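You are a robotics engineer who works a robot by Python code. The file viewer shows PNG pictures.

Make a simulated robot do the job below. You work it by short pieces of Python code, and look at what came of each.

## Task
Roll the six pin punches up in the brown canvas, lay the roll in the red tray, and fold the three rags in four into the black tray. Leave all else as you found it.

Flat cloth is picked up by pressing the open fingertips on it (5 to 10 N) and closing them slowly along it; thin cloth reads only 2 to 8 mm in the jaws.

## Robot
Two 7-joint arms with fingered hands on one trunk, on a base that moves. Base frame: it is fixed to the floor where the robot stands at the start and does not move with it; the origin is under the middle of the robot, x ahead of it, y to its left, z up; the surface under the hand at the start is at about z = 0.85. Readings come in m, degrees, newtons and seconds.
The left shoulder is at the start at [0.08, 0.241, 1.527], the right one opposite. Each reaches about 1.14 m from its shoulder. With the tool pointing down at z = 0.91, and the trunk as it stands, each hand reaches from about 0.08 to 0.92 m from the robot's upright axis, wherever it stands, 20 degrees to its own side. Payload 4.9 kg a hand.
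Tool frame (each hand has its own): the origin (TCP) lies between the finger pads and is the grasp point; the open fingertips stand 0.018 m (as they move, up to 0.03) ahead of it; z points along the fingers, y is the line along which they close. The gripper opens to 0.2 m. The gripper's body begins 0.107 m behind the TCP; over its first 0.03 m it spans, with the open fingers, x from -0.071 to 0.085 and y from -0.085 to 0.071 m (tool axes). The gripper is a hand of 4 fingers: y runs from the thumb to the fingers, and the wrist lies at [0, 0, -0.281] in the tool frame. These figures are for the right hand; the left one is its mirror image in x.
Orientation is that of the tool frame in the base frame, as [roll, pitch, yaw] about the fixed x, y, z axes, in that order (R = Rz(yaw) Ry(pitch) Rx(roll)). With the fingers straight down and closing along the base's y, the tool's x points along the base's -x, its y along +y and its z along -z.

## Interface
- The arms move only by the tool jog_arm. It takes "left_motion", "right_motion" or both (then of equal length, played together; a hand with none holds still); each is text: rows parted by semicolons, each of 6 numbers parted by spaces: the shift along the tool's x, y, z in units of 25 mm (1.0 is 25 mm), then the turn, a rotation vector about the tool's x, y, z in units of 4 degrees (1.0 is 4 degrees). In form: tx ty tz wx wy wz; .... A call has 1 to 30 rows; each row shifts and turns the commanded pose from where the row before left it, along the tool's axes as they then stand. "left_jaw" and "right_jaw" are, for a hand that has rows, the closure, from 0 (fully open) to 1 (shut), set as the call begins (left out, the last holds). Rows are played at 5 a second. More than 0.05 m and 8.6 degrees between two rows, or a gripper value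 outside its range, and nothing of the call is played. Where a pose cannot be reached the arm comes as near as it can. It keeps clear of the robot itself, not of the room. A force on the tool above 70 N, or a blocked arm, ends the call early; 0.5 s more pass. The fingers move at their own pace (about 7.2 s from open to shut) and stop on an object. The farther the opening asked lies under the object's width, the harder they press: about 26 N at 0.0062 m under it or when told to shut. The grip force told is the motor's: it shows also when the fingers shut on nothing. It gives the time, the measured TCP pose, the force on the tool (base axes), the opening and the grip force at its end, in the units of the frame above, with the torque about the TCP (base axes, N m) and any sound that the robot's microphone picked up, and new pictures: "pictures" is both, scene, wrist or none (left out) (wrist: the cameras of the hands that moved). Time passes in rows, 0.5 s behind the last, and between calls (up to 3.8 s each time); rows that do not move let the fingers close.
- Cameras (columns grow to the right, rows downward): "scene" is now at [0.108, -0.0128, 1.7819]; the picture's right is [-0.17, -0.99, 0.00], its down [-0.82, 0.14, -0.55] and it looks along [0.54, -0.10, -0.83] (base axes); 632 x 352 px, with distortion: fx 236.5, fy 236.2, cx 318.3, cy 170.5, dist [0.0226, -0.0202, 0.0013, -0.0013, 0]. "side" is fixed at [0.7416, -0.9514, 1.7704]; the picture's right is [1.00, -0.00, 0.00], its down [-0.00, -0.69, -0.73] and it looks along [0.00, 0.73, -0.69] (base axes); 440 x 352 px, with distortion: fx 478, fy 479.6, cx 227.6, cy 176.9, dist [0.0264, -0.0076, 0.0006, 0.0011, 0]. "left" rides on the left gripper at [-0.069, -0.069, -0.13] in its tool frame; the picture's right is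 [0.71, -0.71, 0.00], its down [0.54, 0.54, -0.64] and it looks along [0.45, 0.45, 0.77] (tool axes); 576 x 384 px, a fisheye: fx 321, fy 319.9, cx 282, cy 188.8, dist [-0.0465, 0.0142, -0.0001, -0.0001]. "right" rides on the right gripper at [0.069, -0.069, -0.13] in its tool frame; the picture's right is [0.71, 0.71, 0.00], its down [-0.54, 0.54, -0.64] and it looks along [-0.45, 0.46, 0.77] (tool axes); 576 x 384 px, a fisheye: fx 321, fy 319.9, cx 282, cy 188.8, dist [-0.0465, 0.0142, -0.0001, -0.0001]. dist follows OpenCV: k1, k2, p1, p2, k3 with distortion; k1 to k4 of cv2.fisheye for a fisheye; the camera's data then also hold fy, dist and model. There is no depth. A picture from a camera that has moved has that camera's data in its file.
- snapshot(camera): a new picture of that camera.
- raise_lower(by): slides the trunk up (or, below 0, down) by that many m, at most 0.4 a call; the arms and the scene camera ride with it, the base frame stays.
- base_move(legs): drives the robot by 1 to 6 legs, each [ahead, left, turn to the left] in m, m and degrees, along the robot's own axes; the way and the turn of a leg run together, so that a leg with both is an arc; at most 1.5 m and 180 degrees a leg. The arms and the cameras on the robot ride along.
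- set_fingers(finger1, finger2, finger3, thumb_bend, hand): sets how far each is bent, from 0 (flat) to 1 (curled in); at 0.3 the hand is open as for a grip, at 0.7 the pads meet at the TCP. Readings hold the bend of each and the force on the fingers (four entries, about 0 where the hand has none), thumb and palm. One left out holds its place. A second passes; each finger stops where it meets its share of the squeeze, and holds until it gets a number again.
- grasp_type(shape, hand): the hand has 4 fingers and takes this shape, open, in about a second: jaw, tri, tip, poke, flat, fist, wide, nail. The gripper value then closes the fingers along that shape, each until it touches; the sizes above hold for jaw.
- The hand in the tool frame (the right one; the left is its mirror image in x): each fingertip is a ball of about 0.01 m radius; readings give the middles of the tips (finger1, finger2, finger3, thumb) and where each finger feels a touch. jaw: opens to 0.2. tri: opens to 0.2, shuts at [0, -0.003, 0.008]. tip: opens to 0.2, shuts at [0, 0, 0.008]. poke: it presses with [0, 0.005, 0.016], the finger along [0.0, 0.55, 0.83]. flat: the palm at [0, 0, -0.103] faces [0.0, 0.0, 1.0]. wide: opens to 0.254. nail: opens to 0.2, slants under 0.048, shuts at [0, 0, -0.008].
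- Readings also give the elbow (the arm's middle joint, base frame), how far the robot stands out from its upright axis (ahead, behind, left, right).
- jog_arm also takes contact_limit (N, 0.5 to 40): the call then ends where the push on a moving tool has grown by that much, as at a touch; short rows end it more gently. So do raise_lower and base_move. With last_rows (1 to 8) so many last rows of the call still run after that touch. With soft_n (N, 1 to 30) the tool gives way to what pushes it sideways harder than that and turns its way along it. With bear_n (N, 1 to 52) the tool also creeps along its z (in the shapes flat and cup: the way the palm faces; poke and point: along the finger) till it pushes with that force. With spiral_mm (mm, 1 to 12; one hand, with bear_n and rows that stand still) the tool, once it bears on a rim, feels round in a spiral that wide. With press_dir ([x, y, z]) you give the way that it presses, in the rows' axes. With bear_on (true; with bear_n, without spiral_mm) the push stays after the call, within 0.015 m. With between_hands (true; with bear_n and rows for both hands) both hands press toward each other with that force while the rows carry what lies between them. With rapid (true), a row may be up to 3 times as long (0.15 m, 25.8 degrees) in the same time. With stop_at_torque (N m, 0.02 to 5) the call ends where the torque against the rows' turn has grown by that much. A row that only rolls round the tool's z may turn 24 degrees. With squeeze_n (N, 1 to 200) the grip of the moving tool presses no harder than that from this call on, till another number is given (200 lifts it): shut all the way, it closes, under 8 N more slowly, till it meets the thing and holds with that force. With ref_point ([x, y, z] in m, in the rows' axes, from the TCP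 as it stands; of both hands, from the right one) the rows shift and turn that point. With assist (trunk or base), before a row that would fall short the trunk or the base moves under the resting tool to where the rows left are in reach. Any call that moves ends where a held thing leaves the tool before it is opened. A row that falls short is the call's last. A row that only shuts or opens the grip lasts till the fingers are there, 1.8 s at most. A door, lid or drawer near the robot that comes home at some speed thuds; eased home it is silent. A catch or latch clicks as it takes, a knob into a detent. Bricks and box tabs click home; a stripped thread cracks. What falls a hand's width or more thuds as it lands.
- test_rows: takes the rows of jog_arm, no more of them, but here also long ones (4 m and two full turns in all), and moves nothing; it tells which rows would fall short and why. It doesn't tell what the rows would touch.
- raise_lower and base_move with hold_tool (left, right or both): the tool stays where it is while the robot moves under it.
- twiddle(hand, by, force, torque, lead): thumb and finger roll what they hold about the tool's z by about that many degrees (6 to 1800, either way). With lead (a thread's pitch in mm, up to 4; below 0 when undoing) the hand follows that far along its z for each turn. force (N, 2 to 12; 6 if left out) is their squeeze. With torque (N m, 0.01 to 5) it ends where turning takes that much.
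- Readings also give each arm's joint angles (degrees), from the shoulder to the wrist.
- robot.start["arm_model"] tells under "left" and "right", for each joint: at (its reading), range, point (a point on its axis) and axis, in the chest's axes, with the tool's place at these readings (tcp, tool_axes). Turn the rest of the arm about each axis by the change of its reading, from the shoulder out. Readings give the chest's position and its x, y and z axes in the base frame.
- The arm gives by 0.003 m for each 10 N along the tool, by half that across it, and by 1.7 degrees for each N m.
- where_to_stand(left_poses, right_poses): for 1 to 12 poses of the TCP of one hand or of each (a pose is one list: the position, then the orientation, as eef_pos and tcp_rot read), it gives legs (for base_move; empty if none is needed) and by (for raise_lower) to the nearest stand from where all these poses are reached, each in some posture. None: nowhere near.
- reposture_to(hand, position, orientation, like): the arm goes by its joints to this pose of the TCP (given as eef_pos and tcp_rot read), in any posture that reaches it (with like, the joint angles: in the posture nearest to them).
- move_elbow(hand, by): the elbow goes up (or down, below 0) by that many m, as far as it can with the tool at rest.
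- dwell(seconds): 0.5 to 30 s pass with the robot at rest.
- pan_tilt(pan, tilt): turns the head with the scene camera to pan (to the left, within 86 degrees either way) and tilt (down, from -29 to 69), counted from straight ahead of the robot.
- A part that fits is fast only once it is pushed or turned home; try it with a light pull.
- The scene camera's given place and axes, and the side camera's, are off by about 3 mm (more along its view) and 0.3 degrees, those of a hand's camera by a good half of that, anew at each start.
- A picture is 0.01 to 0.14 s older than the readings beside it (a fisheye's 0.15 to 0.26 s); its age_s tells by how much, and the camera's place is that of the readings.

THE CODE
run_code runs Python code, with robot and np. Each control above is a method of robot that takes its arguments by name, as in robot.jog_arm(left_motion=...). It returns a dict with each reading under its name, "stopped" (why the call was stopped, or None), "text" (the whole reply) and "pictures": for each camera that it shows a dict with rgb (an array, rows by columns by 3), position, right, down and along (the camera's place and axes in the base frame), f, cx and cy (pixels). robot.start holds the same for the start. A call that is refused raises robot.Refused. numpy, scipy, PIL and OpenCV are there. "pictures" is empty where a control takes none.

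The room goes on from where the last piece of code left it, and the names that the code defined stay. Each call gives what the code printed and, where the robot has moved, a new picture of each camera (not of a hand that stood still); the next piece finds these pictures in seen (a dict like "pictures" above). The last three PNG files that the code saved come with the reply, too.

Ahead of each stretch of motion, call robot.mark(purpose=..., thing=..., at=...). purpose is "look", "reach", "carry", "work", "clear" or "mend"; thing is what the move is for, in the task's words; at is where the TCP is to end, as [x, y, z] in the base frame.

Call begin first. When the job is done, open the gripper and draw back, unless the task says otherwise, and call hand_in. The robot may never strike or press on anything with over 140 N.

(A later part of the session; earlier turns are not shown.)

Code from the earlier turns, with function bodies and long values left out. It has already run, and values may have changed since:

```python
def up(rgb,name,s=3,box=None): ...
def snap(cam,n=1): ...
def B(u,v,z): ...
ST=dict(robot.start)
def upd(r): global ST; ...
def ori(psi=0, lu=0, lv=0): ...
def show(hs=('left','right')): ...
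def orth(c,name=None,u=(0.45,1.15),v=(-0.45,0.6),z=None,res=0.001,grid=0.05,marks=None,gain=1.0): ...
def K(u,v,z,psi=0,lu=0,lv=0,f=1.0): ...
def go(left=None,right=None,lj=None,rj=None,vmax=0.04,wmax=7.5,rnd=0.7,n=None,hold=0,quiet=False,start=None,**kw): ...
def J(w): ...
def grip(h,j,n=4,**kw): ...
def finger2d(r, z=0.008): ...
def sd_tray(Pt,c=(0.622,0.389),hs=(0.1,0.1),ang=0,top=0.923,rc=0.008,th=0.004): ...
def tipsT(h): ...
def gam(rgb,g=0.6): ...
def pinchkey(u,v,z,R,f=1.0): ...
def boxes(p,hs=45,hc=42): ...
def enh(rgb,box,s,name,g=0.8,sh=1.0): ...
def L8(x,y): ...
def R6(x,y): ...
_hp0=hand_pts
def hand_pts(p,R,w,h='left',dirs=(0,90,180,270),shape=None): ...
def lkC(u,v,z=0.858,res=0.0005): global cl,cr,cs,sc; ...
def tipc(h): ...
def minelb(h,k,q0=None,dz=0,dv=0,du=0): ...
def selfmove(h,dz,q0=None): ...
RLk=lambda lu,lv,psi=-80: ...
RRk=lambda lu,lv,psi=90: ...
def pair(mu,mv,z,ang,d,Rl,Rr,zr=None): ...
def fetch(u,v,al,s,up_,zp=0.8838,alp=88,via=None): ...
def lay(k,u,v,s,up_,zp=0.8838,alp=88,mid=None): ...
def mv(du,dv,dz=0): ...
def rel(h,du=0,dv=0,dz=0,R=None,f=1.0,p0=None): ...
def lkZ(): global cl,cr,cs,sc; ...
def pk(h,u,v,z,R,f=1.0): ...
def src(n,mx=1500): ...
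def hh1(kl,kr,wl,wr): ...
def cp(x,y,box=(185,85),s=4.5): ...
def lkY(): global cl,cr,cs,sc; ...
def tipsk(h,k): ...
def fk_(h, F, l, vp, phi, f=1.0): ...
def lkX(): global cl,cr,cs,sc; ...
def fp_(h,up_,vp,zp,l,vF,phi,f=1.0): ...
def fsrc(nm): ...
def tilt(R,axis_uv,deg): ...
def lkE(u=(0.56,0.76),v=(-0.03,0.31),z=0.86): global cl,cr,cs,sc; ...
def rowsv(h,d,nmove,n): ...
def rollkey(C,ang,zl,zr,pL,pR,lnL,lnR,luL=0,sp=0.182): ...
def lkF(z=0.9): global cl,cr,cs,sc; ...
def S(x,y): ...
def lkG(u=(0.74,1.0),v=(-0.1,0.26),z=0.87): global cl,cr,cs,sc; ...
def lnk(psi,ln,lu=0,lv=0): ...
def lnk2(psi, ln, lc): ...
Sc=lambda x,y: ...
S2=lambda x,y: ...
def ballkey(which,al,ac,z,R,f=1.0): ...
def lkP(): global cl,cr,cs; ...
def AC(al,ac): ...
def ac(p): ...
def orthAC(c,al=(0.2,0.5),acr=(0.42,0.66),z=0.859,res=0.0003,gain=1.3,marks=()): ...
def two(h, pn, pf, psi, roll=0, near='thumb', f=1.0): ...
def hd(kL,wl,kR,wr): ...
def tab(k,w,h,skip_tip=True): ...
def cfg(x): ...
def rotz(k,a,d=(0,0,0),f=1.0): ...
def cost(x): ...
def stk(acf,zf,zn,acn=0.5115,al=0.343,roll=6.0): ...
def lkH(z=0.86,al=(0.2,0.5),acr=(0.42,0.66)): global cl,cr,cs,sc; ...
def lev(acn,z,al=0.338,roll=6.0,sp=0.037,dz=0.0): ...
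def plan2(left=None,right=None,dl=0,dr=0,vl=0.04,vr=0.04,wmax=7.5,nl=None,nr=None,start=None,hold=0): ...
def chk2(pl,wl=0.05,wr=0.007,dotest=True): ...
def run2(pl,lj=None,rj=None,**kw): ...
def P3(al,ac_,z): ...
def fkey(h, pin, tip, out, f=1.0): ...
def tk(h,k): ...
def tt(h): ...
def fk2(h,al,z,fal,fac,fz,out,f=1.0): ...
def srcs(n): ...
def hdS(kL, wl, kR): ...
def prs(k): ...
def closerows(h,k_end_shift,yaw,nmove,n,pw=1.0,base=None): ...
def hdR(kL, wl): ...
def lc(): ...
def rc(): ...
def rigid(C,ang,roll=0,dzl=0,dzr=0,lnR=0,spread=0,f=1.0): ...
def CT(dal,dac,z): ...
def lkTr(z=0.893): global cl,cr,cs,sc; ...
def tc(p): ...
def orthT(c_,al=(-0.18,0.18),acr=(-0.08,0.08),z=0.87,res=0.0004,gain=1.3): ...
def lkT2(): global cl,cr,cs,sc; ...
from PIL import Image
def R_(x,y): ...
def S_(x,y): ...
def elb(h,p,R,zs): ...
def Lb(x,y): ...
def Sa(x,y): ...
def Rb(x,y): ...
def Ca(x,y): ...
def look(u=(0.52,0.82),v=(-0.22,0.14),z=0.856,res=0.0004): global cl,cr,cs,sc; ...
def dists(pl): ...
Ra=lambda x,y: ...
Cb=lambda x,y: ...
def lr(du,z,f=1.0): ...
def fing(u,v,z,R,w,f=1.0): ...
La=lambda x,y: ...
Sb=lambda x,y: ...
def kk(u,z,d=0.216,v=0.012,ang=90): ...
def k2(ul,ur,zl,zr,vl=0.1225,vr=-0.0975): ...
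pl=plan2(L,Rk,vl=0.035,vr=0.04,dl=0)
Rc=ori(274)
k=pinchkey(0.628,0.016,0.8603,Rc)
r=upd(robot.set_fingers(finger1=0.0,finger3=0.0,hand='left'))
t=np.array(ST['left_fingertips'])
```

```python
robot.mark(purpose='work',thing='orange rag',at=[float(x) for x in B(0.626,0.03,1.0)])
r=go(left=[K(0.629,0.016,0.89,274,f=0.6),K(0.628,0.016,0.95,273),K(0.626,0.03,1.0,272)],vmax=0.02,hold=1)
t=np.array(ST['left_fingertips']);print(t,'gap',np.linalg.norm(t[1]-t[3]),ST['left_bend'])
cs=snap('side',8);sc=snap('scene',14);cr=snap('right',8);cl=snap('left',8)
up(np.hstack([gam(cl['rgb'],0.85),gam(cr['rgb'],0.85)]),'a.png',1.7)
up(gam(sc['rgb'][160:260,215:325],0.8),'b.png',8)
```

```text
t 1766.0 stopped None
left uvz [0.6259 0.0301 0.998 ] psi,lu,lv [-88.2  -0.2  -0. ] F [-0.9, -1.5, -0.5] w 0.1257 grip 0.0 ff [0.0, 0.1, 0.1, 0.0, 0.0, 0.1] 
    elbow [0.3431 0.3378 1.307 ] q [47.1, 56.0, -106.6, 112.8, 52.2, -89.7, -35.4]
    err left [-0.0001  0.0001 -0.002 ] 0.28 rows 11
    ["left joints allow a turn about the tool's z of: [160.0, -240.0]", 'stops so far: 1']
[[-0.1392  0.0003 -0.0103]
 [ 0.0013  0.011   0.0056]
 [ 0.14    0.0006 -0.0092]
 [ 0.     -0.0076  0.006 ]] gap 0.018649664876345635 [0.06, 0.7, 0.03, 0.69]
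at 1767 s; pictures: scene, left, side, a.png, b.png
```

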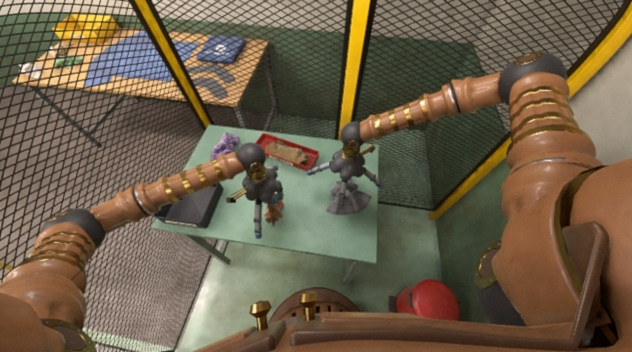

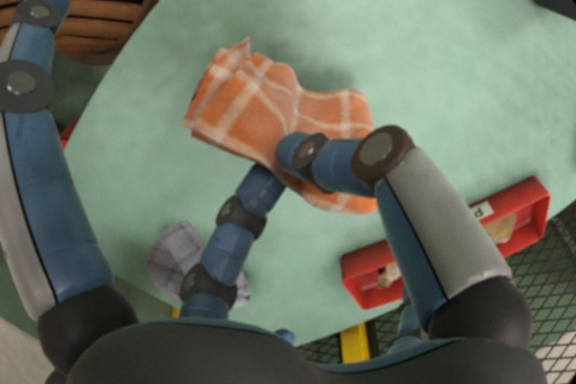

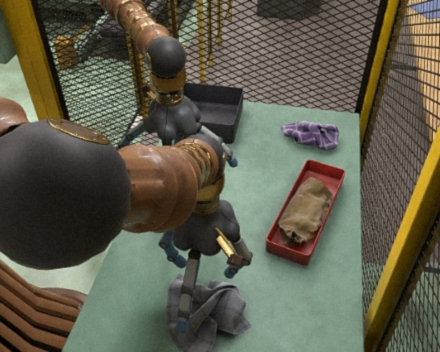

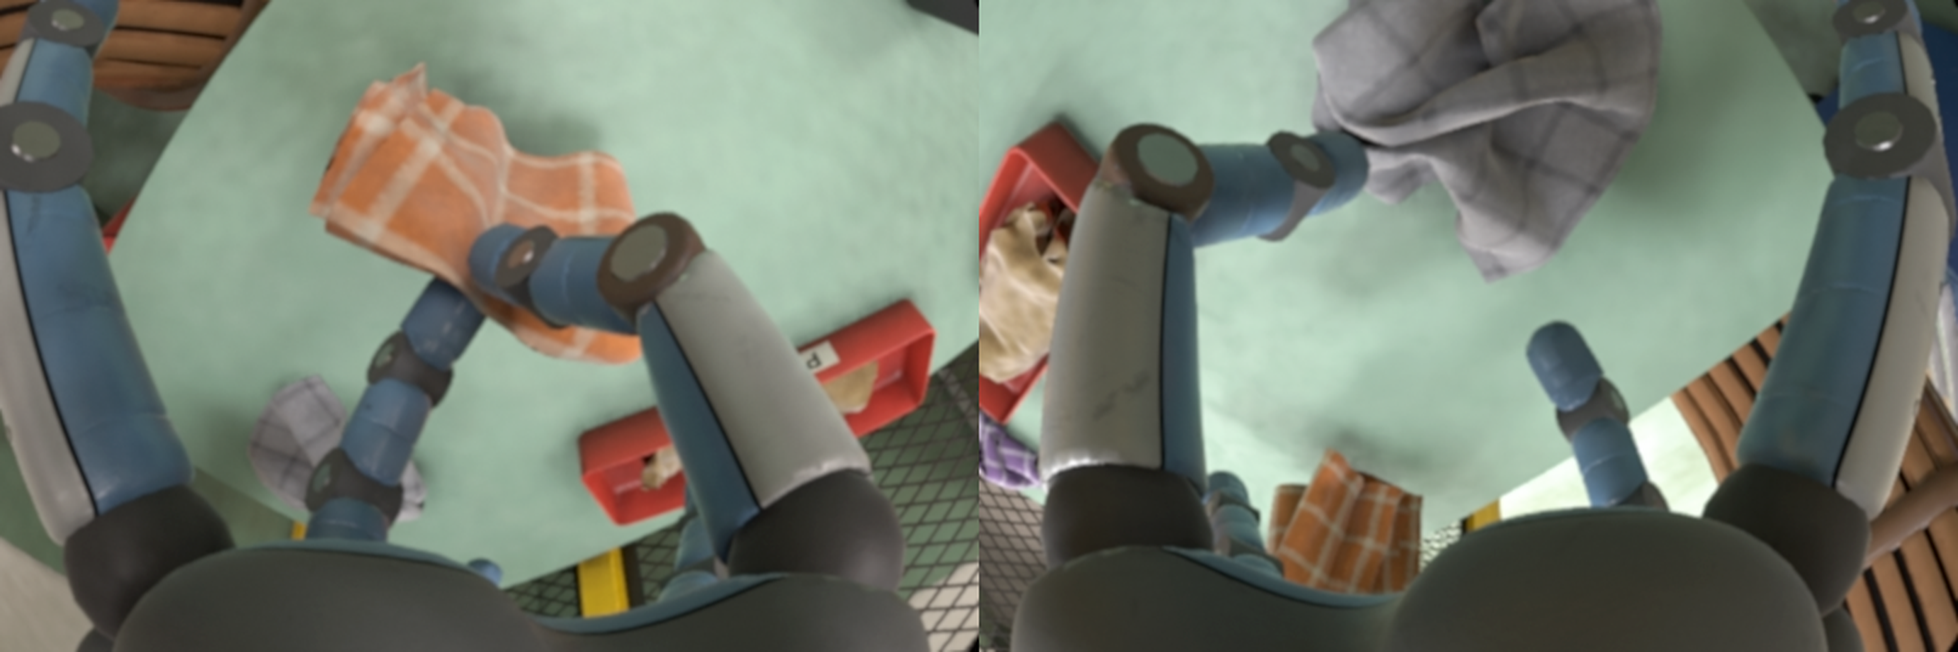

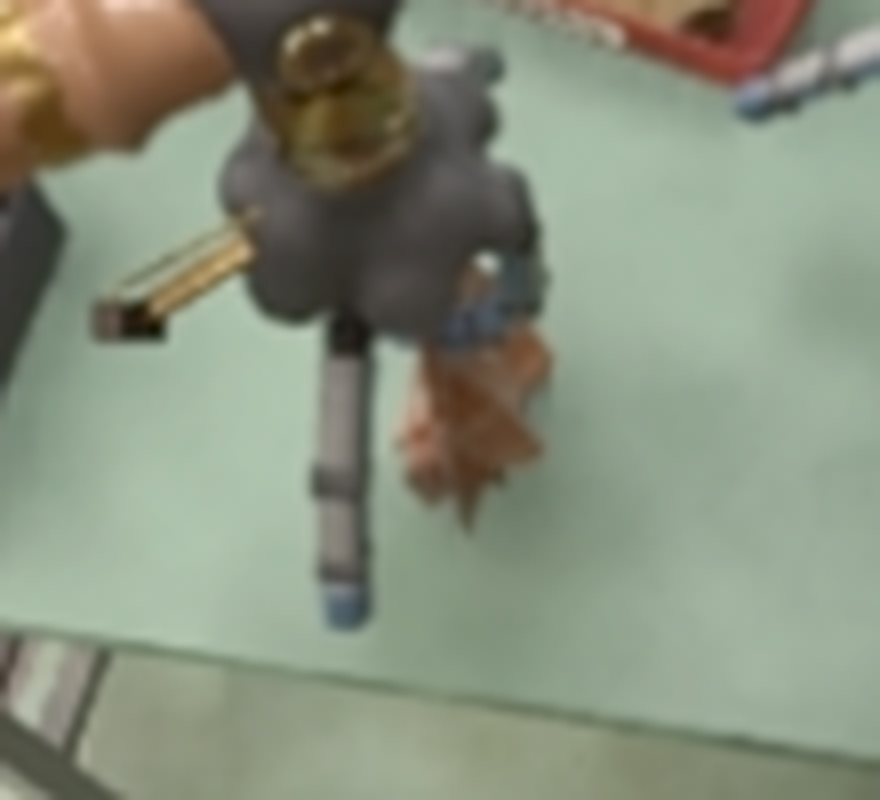

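```python
ST['left_shape']='tip'
L=[K(0.625,0.14,0.998,271),K(0.623,0.24,0.985,270),K(0.622,0.29,0.972,270,f=0.7),K(0.622,0.335,0.952,270,f=0.6),K(0.622,0.38,0.925,270,f=0.6),K(0.622,0.42,0.902,270,f=0.5)]
pl=plan2(L,None,vl=0.03)
chk2(pl,wl=0.0121,wr=0.077)
```

```text
hand-hand [130, 154, 180, 202, 225, 249, 274, 297, 317, 335, 351, 366, 381, 396, 411, 425, 438, 450, 460, 464]
left black,red,table,lf,bf [  6.7 160.2  53.5  54.  347.8] [19  0 19 19  0]
   elbow v 0.341 0.413 q [  65.   62. -107.   77.   65.  -69.  -86.]
every row is in reach
at 1767 s; pictures: scene, side
```

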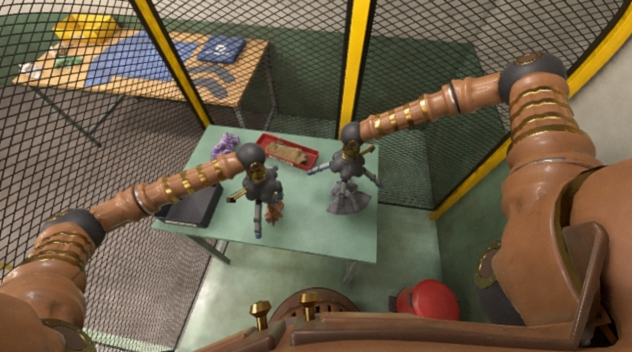

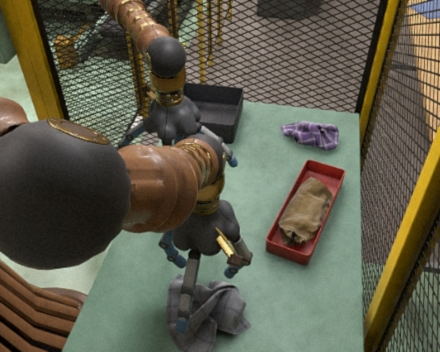

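```python
robot.mark(purpose='carry',thing='orange rag',at=[float(x) for x in B(0.622,0.42,0.902)])
L=[K(0.625,0.14,0.998,271),K(0.623,0.24,0.985,270),K(0.622,0.29,0.972,270,f=0.7),K(0.622,0.345,0.947,270,f=0.6)]
r=go(left=L,vmax=0.03)
ST['left_shape']='tip'
cs=snap('side',8);sc=snap('scene',14);cl=snap('left',8)
up(gam(cl['rgb'],0.7),'a.png',2.4)
up(gam(cs['rgb'][50:190,140:280],0.7),'b.png',7)
Image.fromarray(orth(cl,None,u=(0.48,0.78),v=(0.22,0.54),z=0.923,res=0.0004,gain=1.6,grid=0.02)).save('c.png')
```

```text
t 1770.7 stopped None
left uvz [0.6206 0.3459 0.9462] psi,lu,lv [-89.8   0.   -0. ] F [-0.8, -2.7, -0.1] w 0.1257 grip 0.0 ff [0.0, 0.0, 0.0, 0.0, 0.0, 0.1] 
    elbow [0.2284 0.4155 1.36  ] q [66.8, 64.2, -108.7, 92.6, 62.1, -74.3, -73.8]
    err left [-0.0014  0.0009 -0.0008] 0.2 rows 15
    ["left joints allow a turn about the tool's z of: [100.0, -280.0]", 'stops so far: 1']
at 1772 s; pictures: scene, left, side, a.png, b.png, c.png
```

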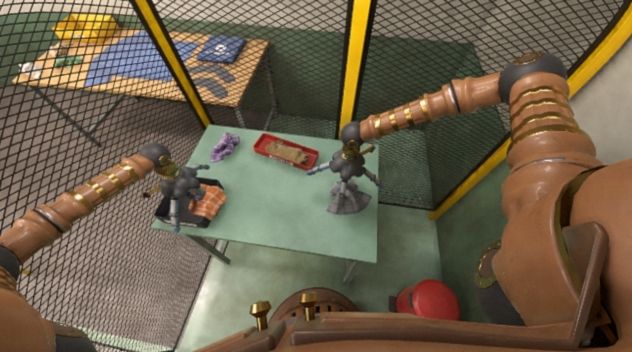

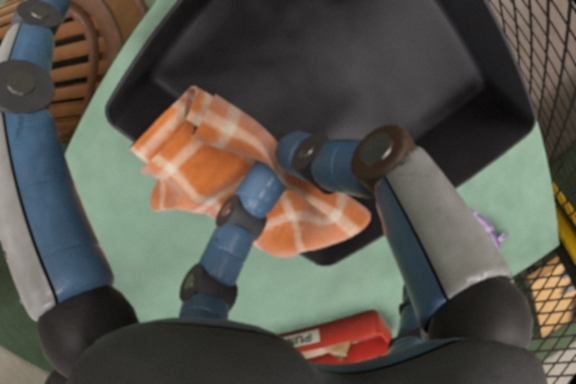

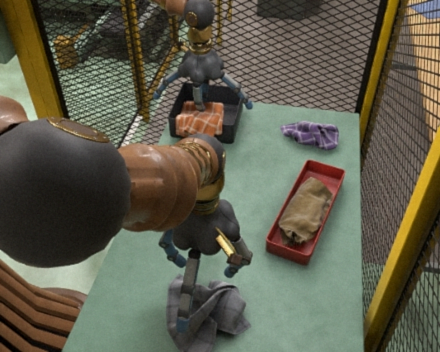

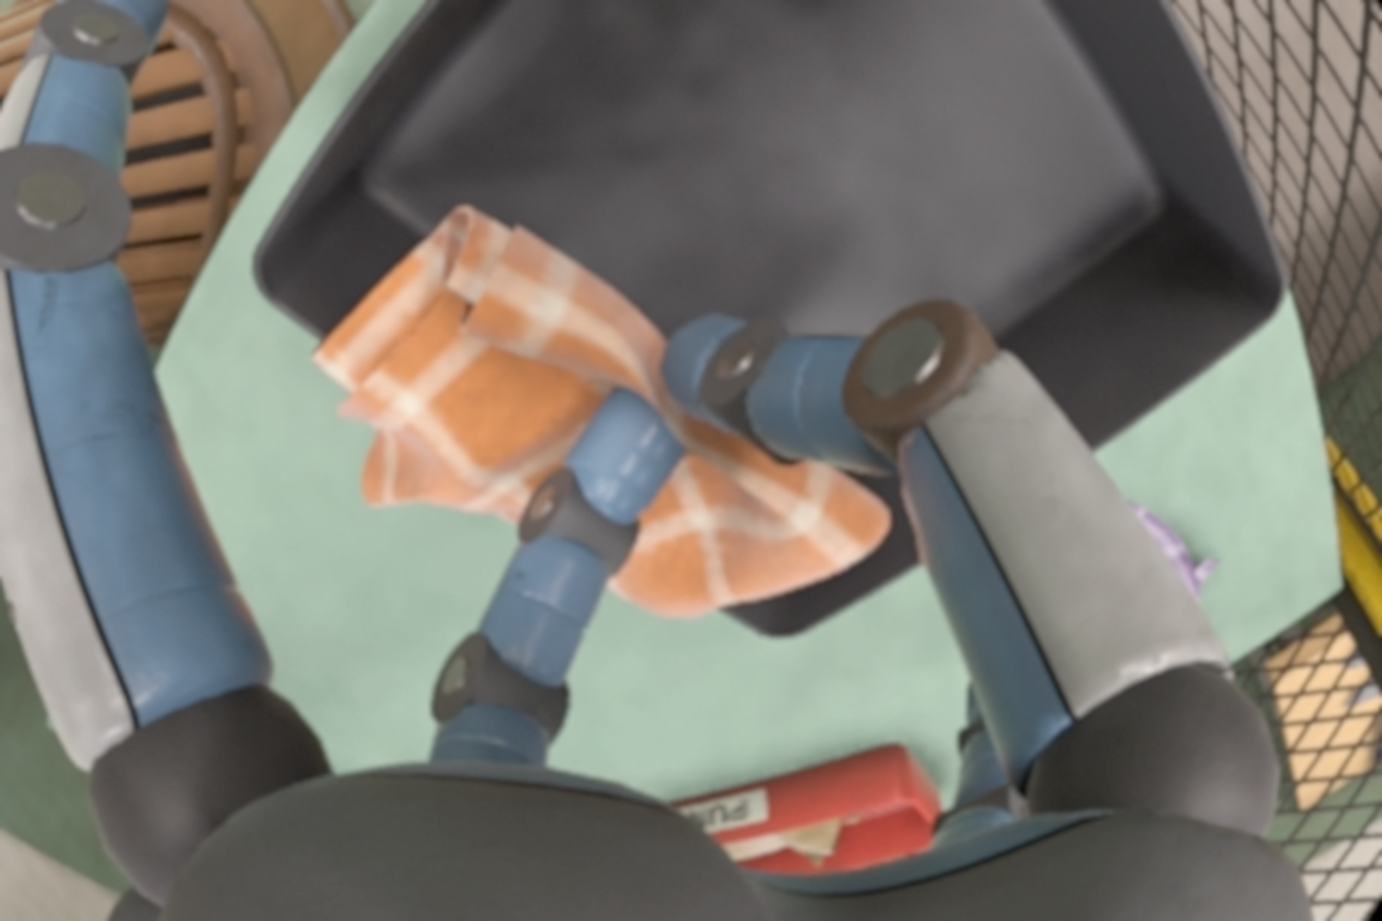

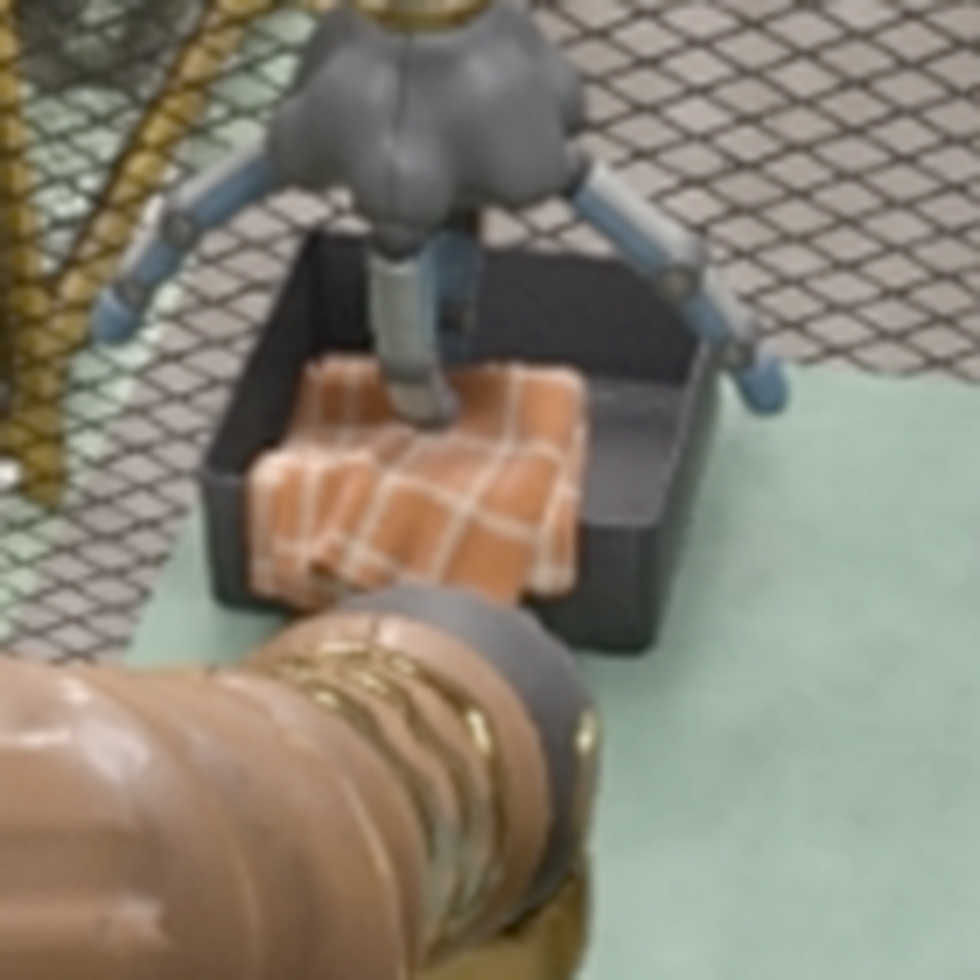

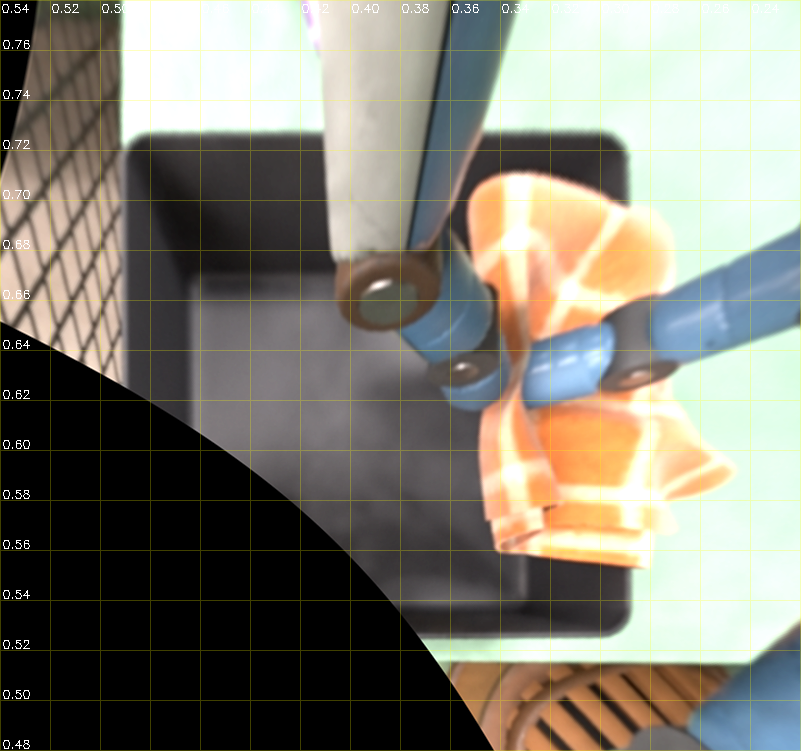

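```python
def trayclear(k,w=0.0121,h='left',c=(0.626,0.3895)):
    o=[]
    for d in [(0,),(180,),(90,),(270,)]:
        P,r=_hp0(k[0],k[1],w,h,d,'tip');o.append((sd_tray(P,c=c)-r).min())
    return np.round(np.array(o)*1000,1)
print(finger2d(0.01),finger2d(0.025))
for v in (0.41,0.42,0.43,0.44):
    for z in (0.89,0.90,0.91):
        print(v,z,trayclear(K(0.626,v,z,270)),trayclear(K(0.626,v,z,270),w=0.025),'lean back 8',trayclear(K(0.626,v,z,270,0,-8)),trayclear(K(0.626,v,z,270,0,-8),w=0.025))
```

```text
[[ 0.055      -0.107     ]
 [ 0.058      -0.04507262]
 [ 0.03016287 -0.01429367]
 [ 0.01        0.008     ]] [[ 0.055      -0.107     ]
 [ 0.06614286 -0.04600954]
 [ 0.04717246 -0.00909919]
 [ 0.025       0.008     ]]
0.41 0.89 [ 7.4  7.4 43.6  5.8] [ 7.4  7.4 40.3  3.7] lean back 8 [ 7.1  7.1 36.6 16.4] [ 7.1  7.1 33.1 12.4]
0.41 0.9 [14.4 14.4 46.6 13.3] [14.4 14.4 43.6  8.6] lean back 8 [14.1 14.1 38.3 22.1] [14.1 14.1 34.9 16.1]
0.41 0.91 [21.4 21.4 51.  19.8] [21.4 21.4 48.3 13.7] lean back 8 [21.1 21.1 41.8 27.5] [21.1 21.1 38.6 19.9]
0.42 0.89 [ 7.4  7.4 53.4 -0.8] [ 7.4  7.4 50.1 -4.3] lean back 8 [ 7.1  7.1 46.6  8.5] [ 7.1  7.1 43.1  3.4]
0.42 0.9 [14.4 14.4 56.   5.7] [14.4 14.4 52.8  0. ] lean back 8 [14.1 14.1 48.  13.7] [14.1 14.1 44.6  6.8]
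0.42 0.91 [21.4 21.4 59.8 12.2] [21.4 21.4 56.9  4.9] lean back 8 [21.1 21.1 50.9 19. ] [21.1 21.1 47.7 10.5]
0.43 0.89 [ 7.4  7.4 61.  -8.4] [  7.4   7.4  59.9 -11.3] lean back 8 [ 7.1  7.1 56.6  0.2] [ 7.1  7.1 53.1 -6.2]
0.43 0.9 [14.4 14.4 61.  -2. ] [14.4 14.4 62.3 -7.5] lean back 8 [14.1 14.1 57.8  5.4] [14.1 14.1 54.4 -2.2]
0.43 0.91 [21.4 21.4 61.   4.5] [21.4 21.4 65.9 -3.7] lean back 8 [21.1 21.1 59.8 10.6] [21.1 21.1 57.   1.4]
0.44 0.89 [  7.4   7.4  51.  -12. ] [  7.4   7.4  57.5 -12. ] lean back 8 [ 7.1  7.1 49.8 -8.4] [  7.1   7.1  56.2 -12. ]
0.44 0.9 [14.4 14.4 51.  -9.5] [ 14.4  14.4  57.5 -12. ] lean back 8 [14.1 14.1 49.8 -2.8] [ 14.1  14.1  56.2 -11.5]
0.44 0.91 [21.4 21.4 51.  -3.1] [ 21.4  21.4  57.5 -10.7] lean back 8 [21.1 21.1 49.8  2.3] [21.1 21.1 56.2 -7.9]
at 1772 s; pictures: none, as the robot has not moved
```

```python
robot.mark(purpose='carry',thing='orange rag',at=[float(x) for x in B(0.626,0.413,0.897)])
L=[K(0.625,0.385,0.927,270),K(0.626,0.405,0.912,270),K(0.626,0.413,0.897,270)]
r=go(left=L,vmax=0.015,hold=1)
ST['left_shape']='tip'
def lkB():
    global cs,sc,cl
    cs=snap('side',8);sc=snap('scene',14);cl=snap('left',8)
    up(gam(cl['rgb'],0.7),'a.png',2.4)
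    a=Image.fromarray(gam(cs['rgb'][60:160,155:260],0.7)).resize((945,900),Image.BICUBIC)
    b=Image.fromarray(gam(sc['rgb'][155:240,150:240],0.7)).resize((953,900),Image.BICUBIC)
    Image.fromarray(np.hstack([np.array(a),np.array(b)])).save('b.png')
    Image.fromarray(orth(cl,None,u=(0.48,0.78),v=(0.22,0.54),z=0.865,res=0.0004,gain=1.2,grid=0.02,marks=tipsT('left'))).save('c.png')
lkB()
```

```text
t 1774.1 stopped None
left uvz [0.6262 0.413  0.8964] psi,lu,lv [-90.3   0.1  -0. ] F [-0.5, -1.7, 0.6] w 0.1257 grip 0.0 ff [0.0, 0.0, 0.1, 0.0, 0.0, 0.0] 
    elbow [0.2423 0.4059 1.348 ] q [64.6, 62.5, -108.4, 78.3, 64.7, -68.4, -85.3]
    err left [ 0.0002  0.     -0.0006] 0.32 rows 9
    ["left joints allow a turn about the tool's z of: [90.0, -290.0]", 'stops so far: 1']
at 1774 s; pictures: scene, left, side, a.png, b.png, c.png
```

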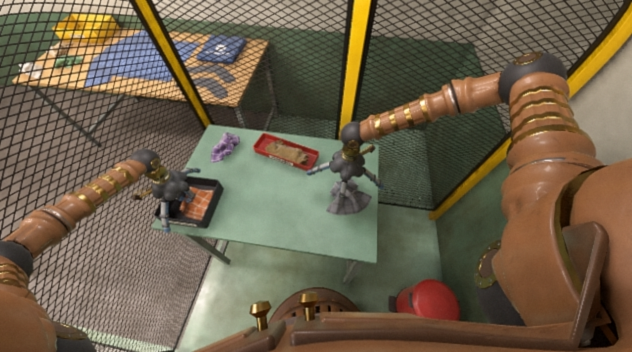

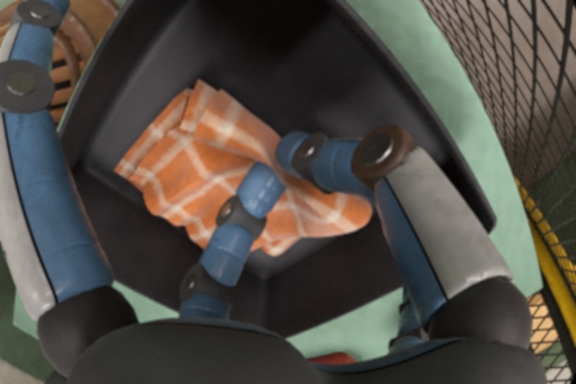

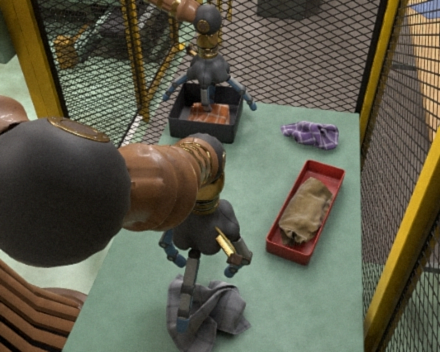

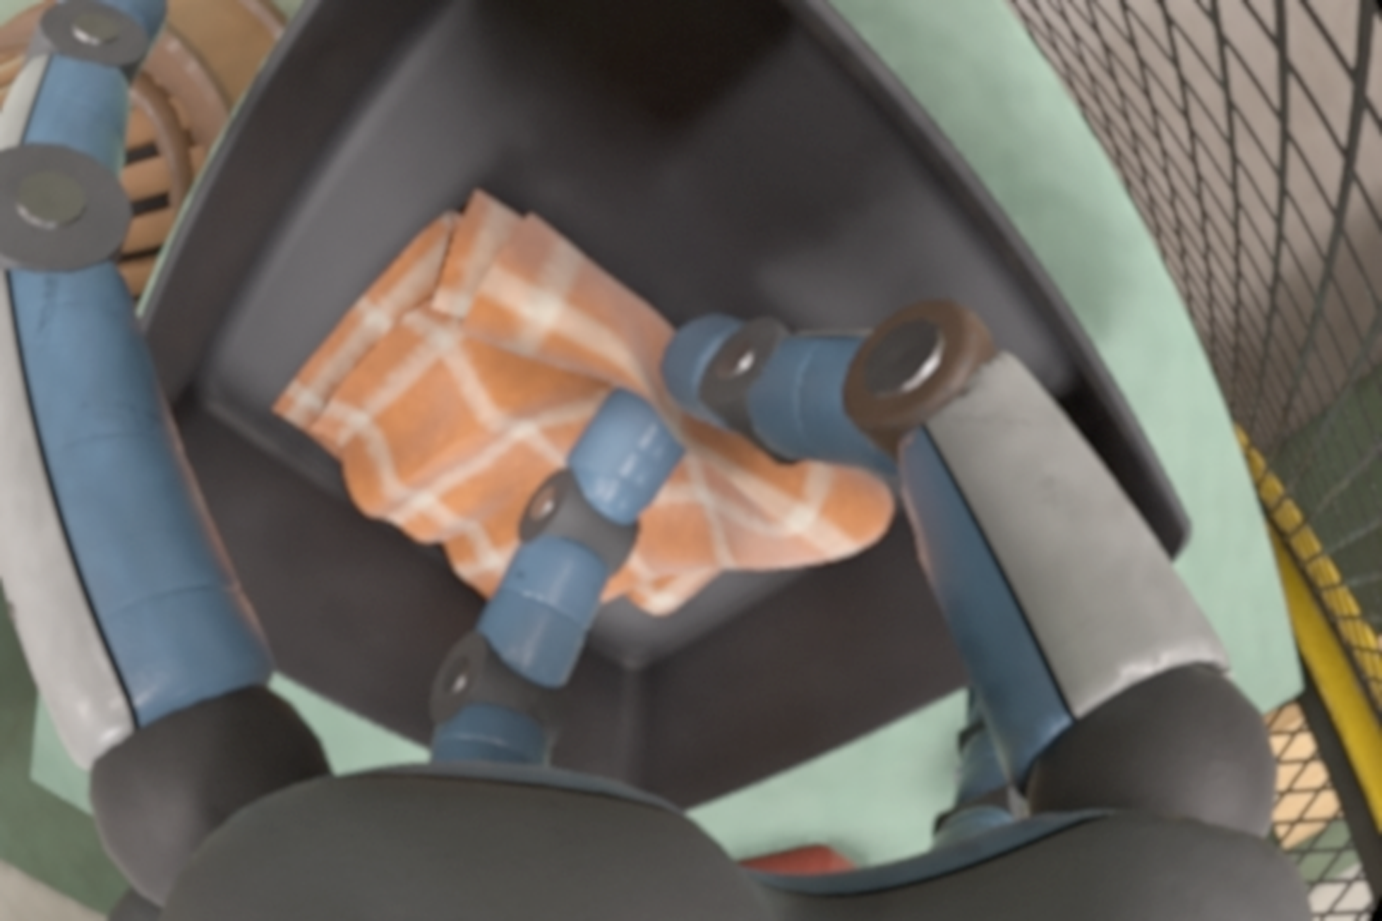

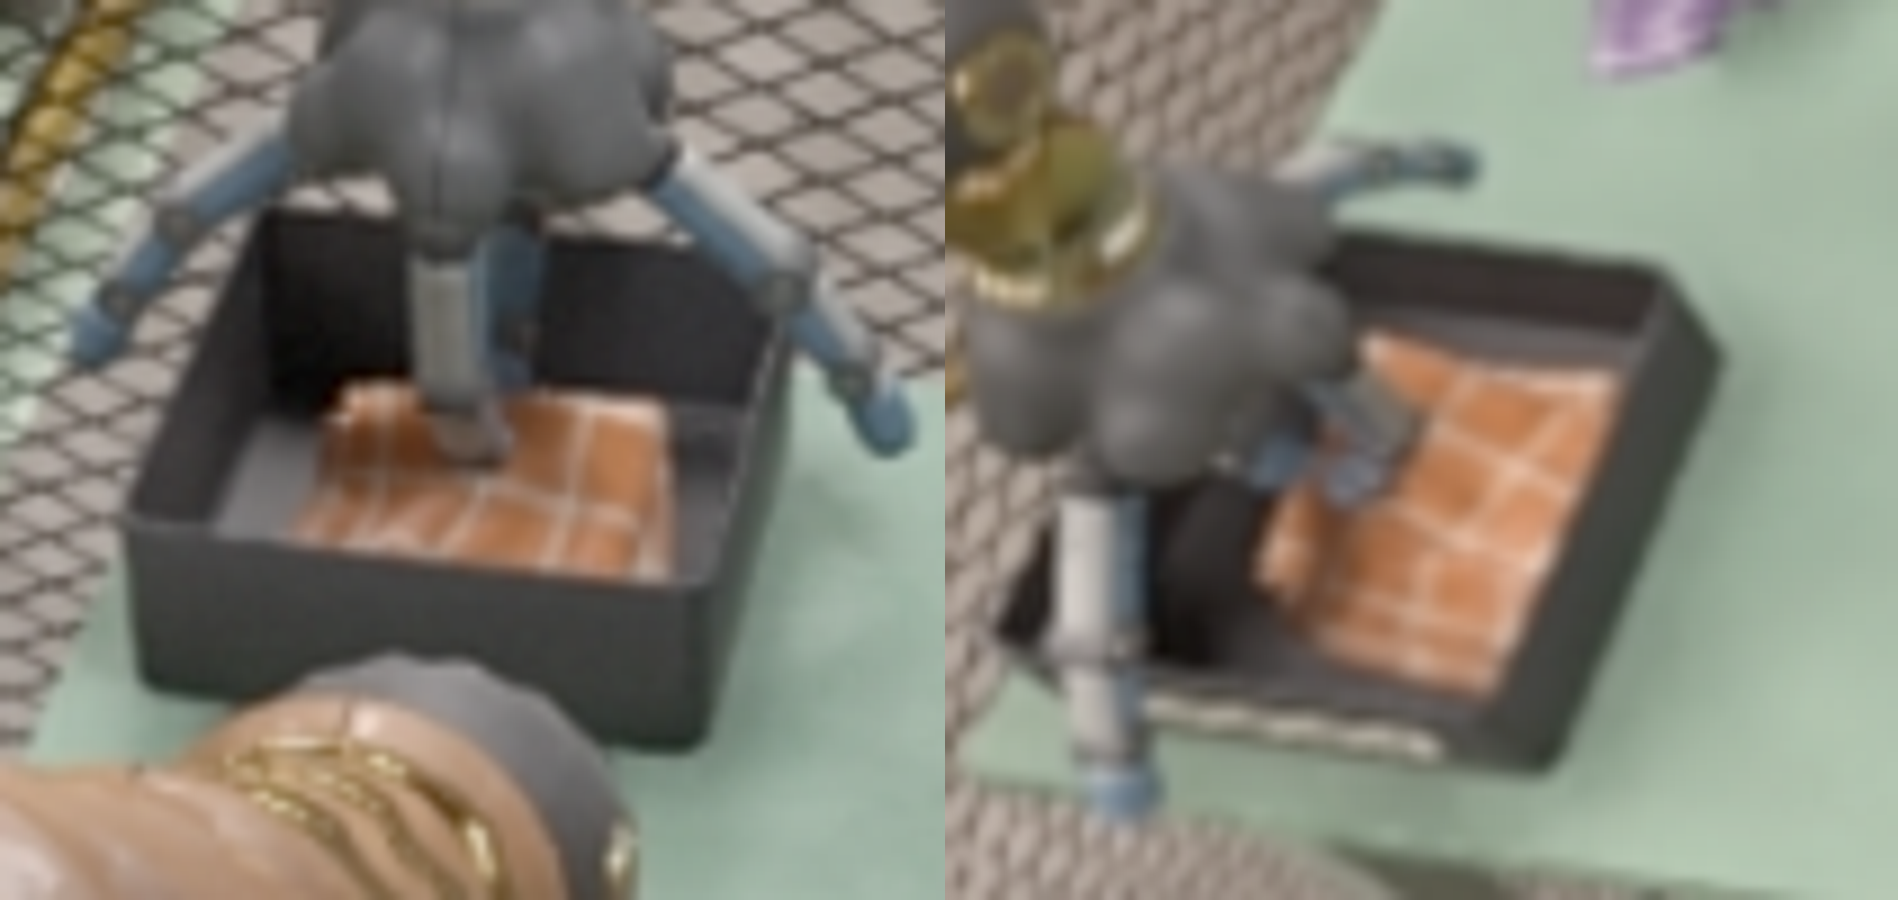

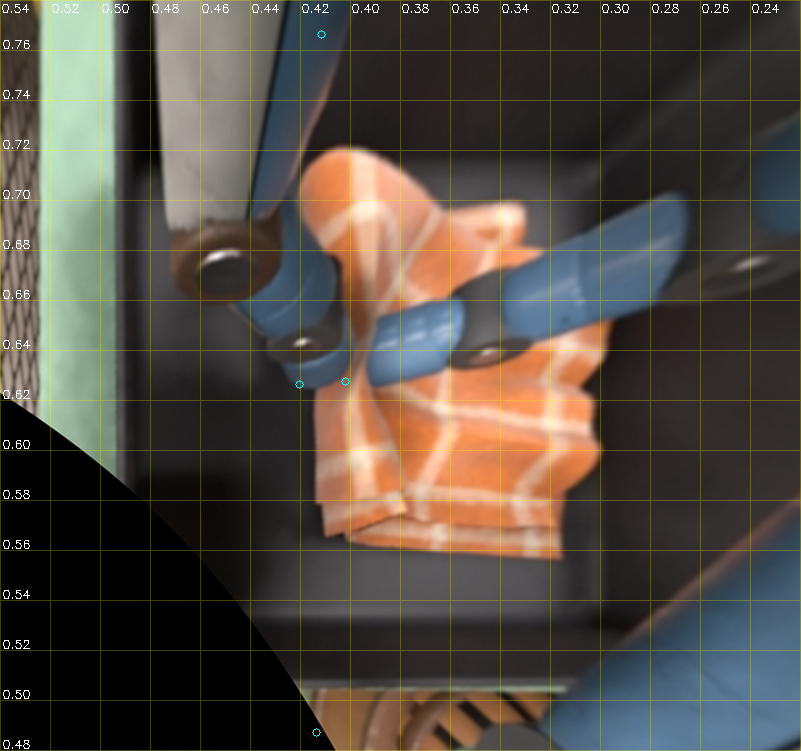

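```python
robot.mark(purpose='clear',thing='orange rag',at=[float(x) for x in B(0.626,0.44,0.95)])
r=upd(robot.set_fingers(thumb_bend=0.64,hand='left'))
show(('left',));t=np.array(ST['left_fingertips']);print(t,'gap',np.linalg.norm(t[1]-t[3]),ST['left_bend'])
ST['left_shape']='tip'
lkB()
```

```text
t 1775.3 stopped None
left uvz [0.6262 0.4131 0.8964] psi,lu,lv [-90.3   0.1  -0. ] F [-0.6, -1.5, 0.6] w 0.1277 grip 0.1 ff [0.1, 0.1, 0.0, 0.0, 0.0, 0.0] 
    elbow [0.2423 0.4059 1.348 ] q [64.6, 62.5, -108.4, 78.4, 64.7, -68.4, -85.2]
[[-0.1392  0.0003 -0.0103]
 [-0.0002 -0.0199 -0.0172]
 [ 0.14    0.0006 -0.0092]
 [-0.0001 -0.0248  0.0077]] gap 0.02537774615682015 [0.06, 0.84, 0.03, 0.68]
at 1776 s; pictures: scene, side, a.png, b.png, c.png
```

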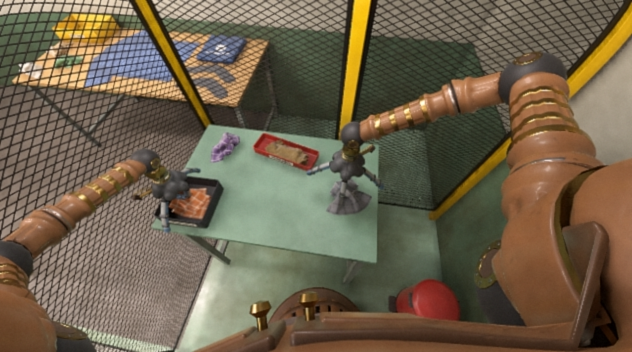

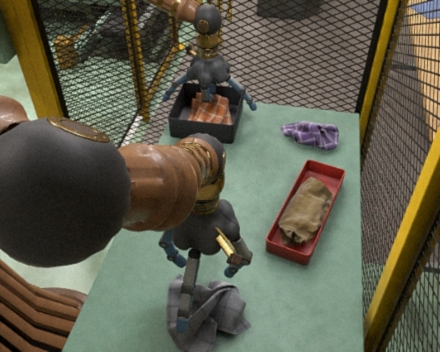

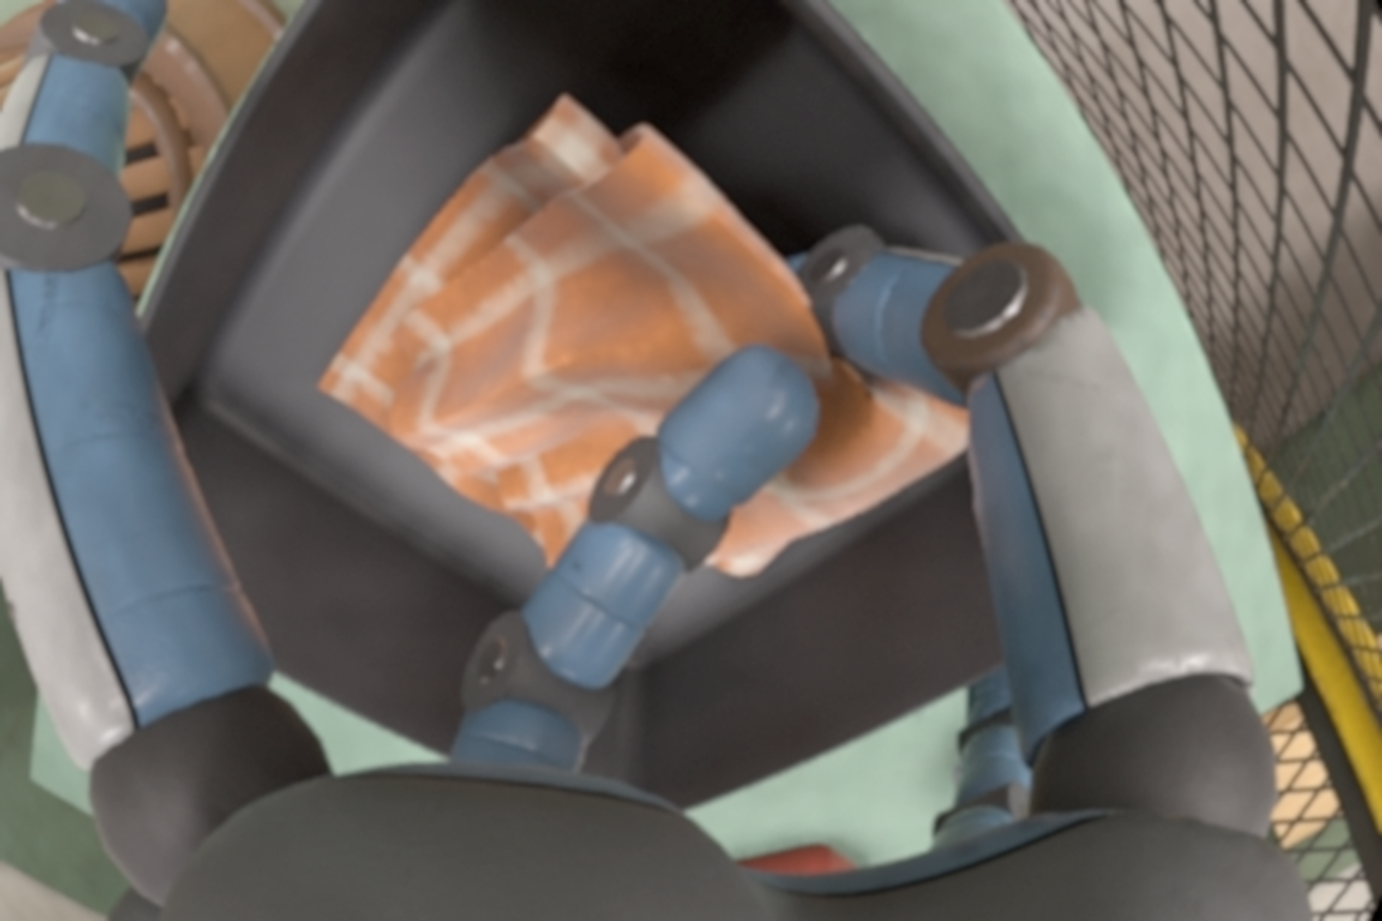

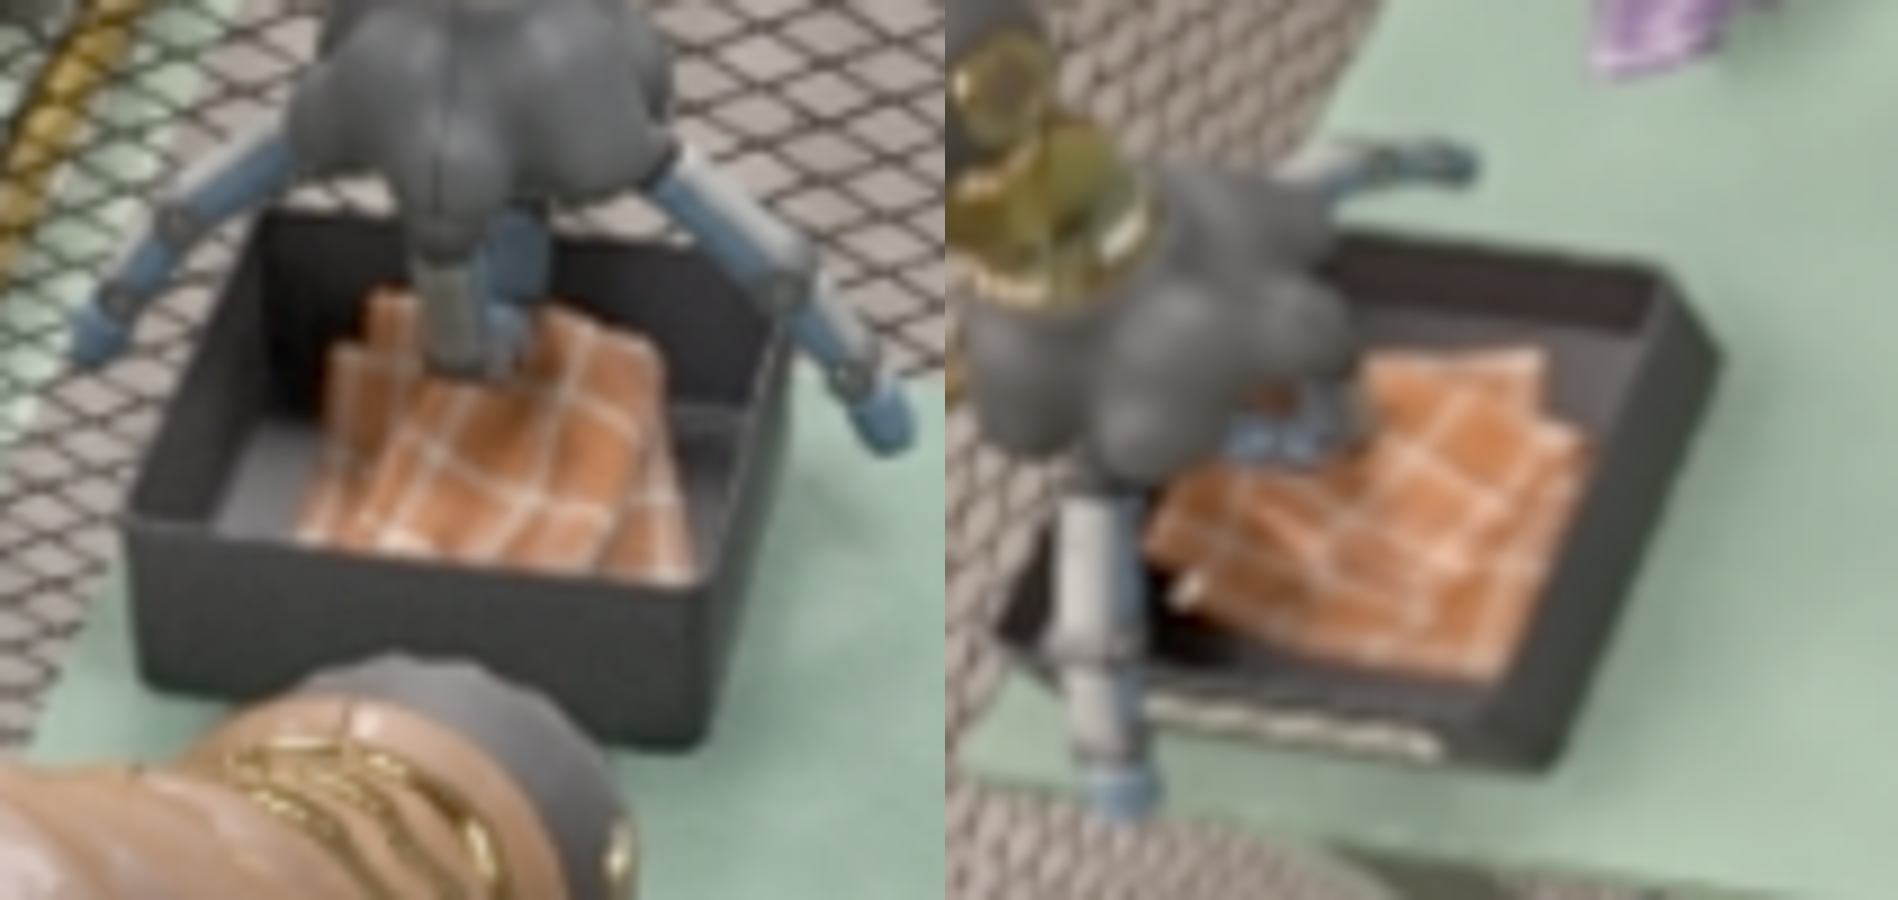

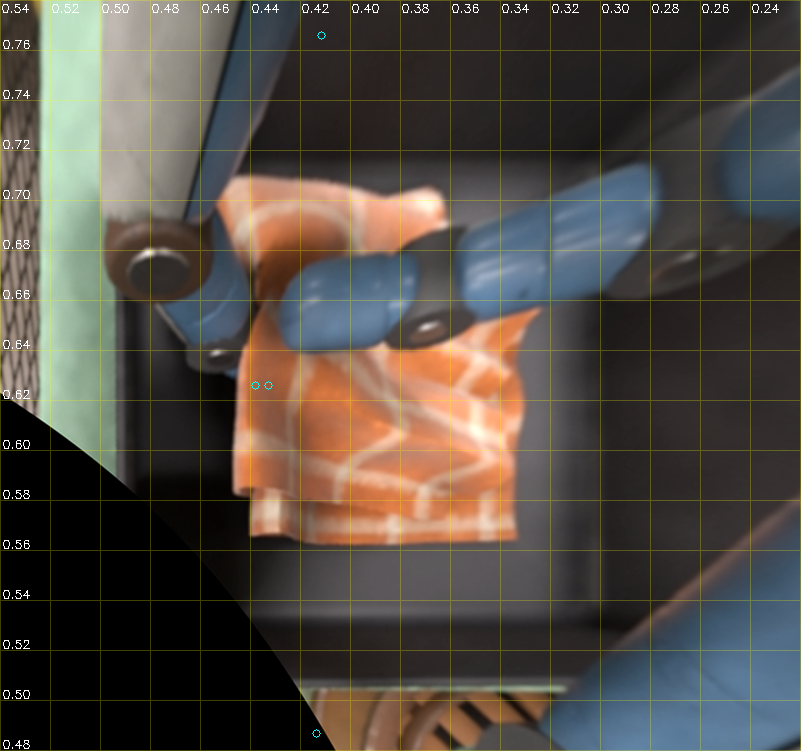

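```python
r=upd(robot.set_fingers(finger2=0.72,hand='left'))
show(('left',));t=np.array(ST['left_fingertips']);print(t,'gap',np.linalg.norm(t[1]-t[3]),ST['left_bend'])
ST['left_shape']='tip'
lkB()
```

```text
t 1776.6 stopped None
left uvz [0.6262 0.413  0.8964] psi,lu,lv [-90.3   0.1  -0. ] F [-0.5, -1.4, 0.6] w 0.1271 grip 0.1 ff [0.1, 0.0, 0.0, 0.0, 0.1, 0.0] 
    elbow [0.2423 0.4059 1.348 ] q [64.6, 62.5, -108.4, 78.4, 64.7, -68.4, -85.2]
[[-0.1392  0.0003 -0.0103]
 [ 0.0003 -0.0208 -0.0189]
 [ 0.14    0.0006 -0.0092]
 [ 0.0003 -0.0231  0.0055]] gap 0.02450816190578151 [0.06, 0.85, 0.03, 0.64]
at 1777 s; pictures: scene, side, a.png, b.png, c.png
```

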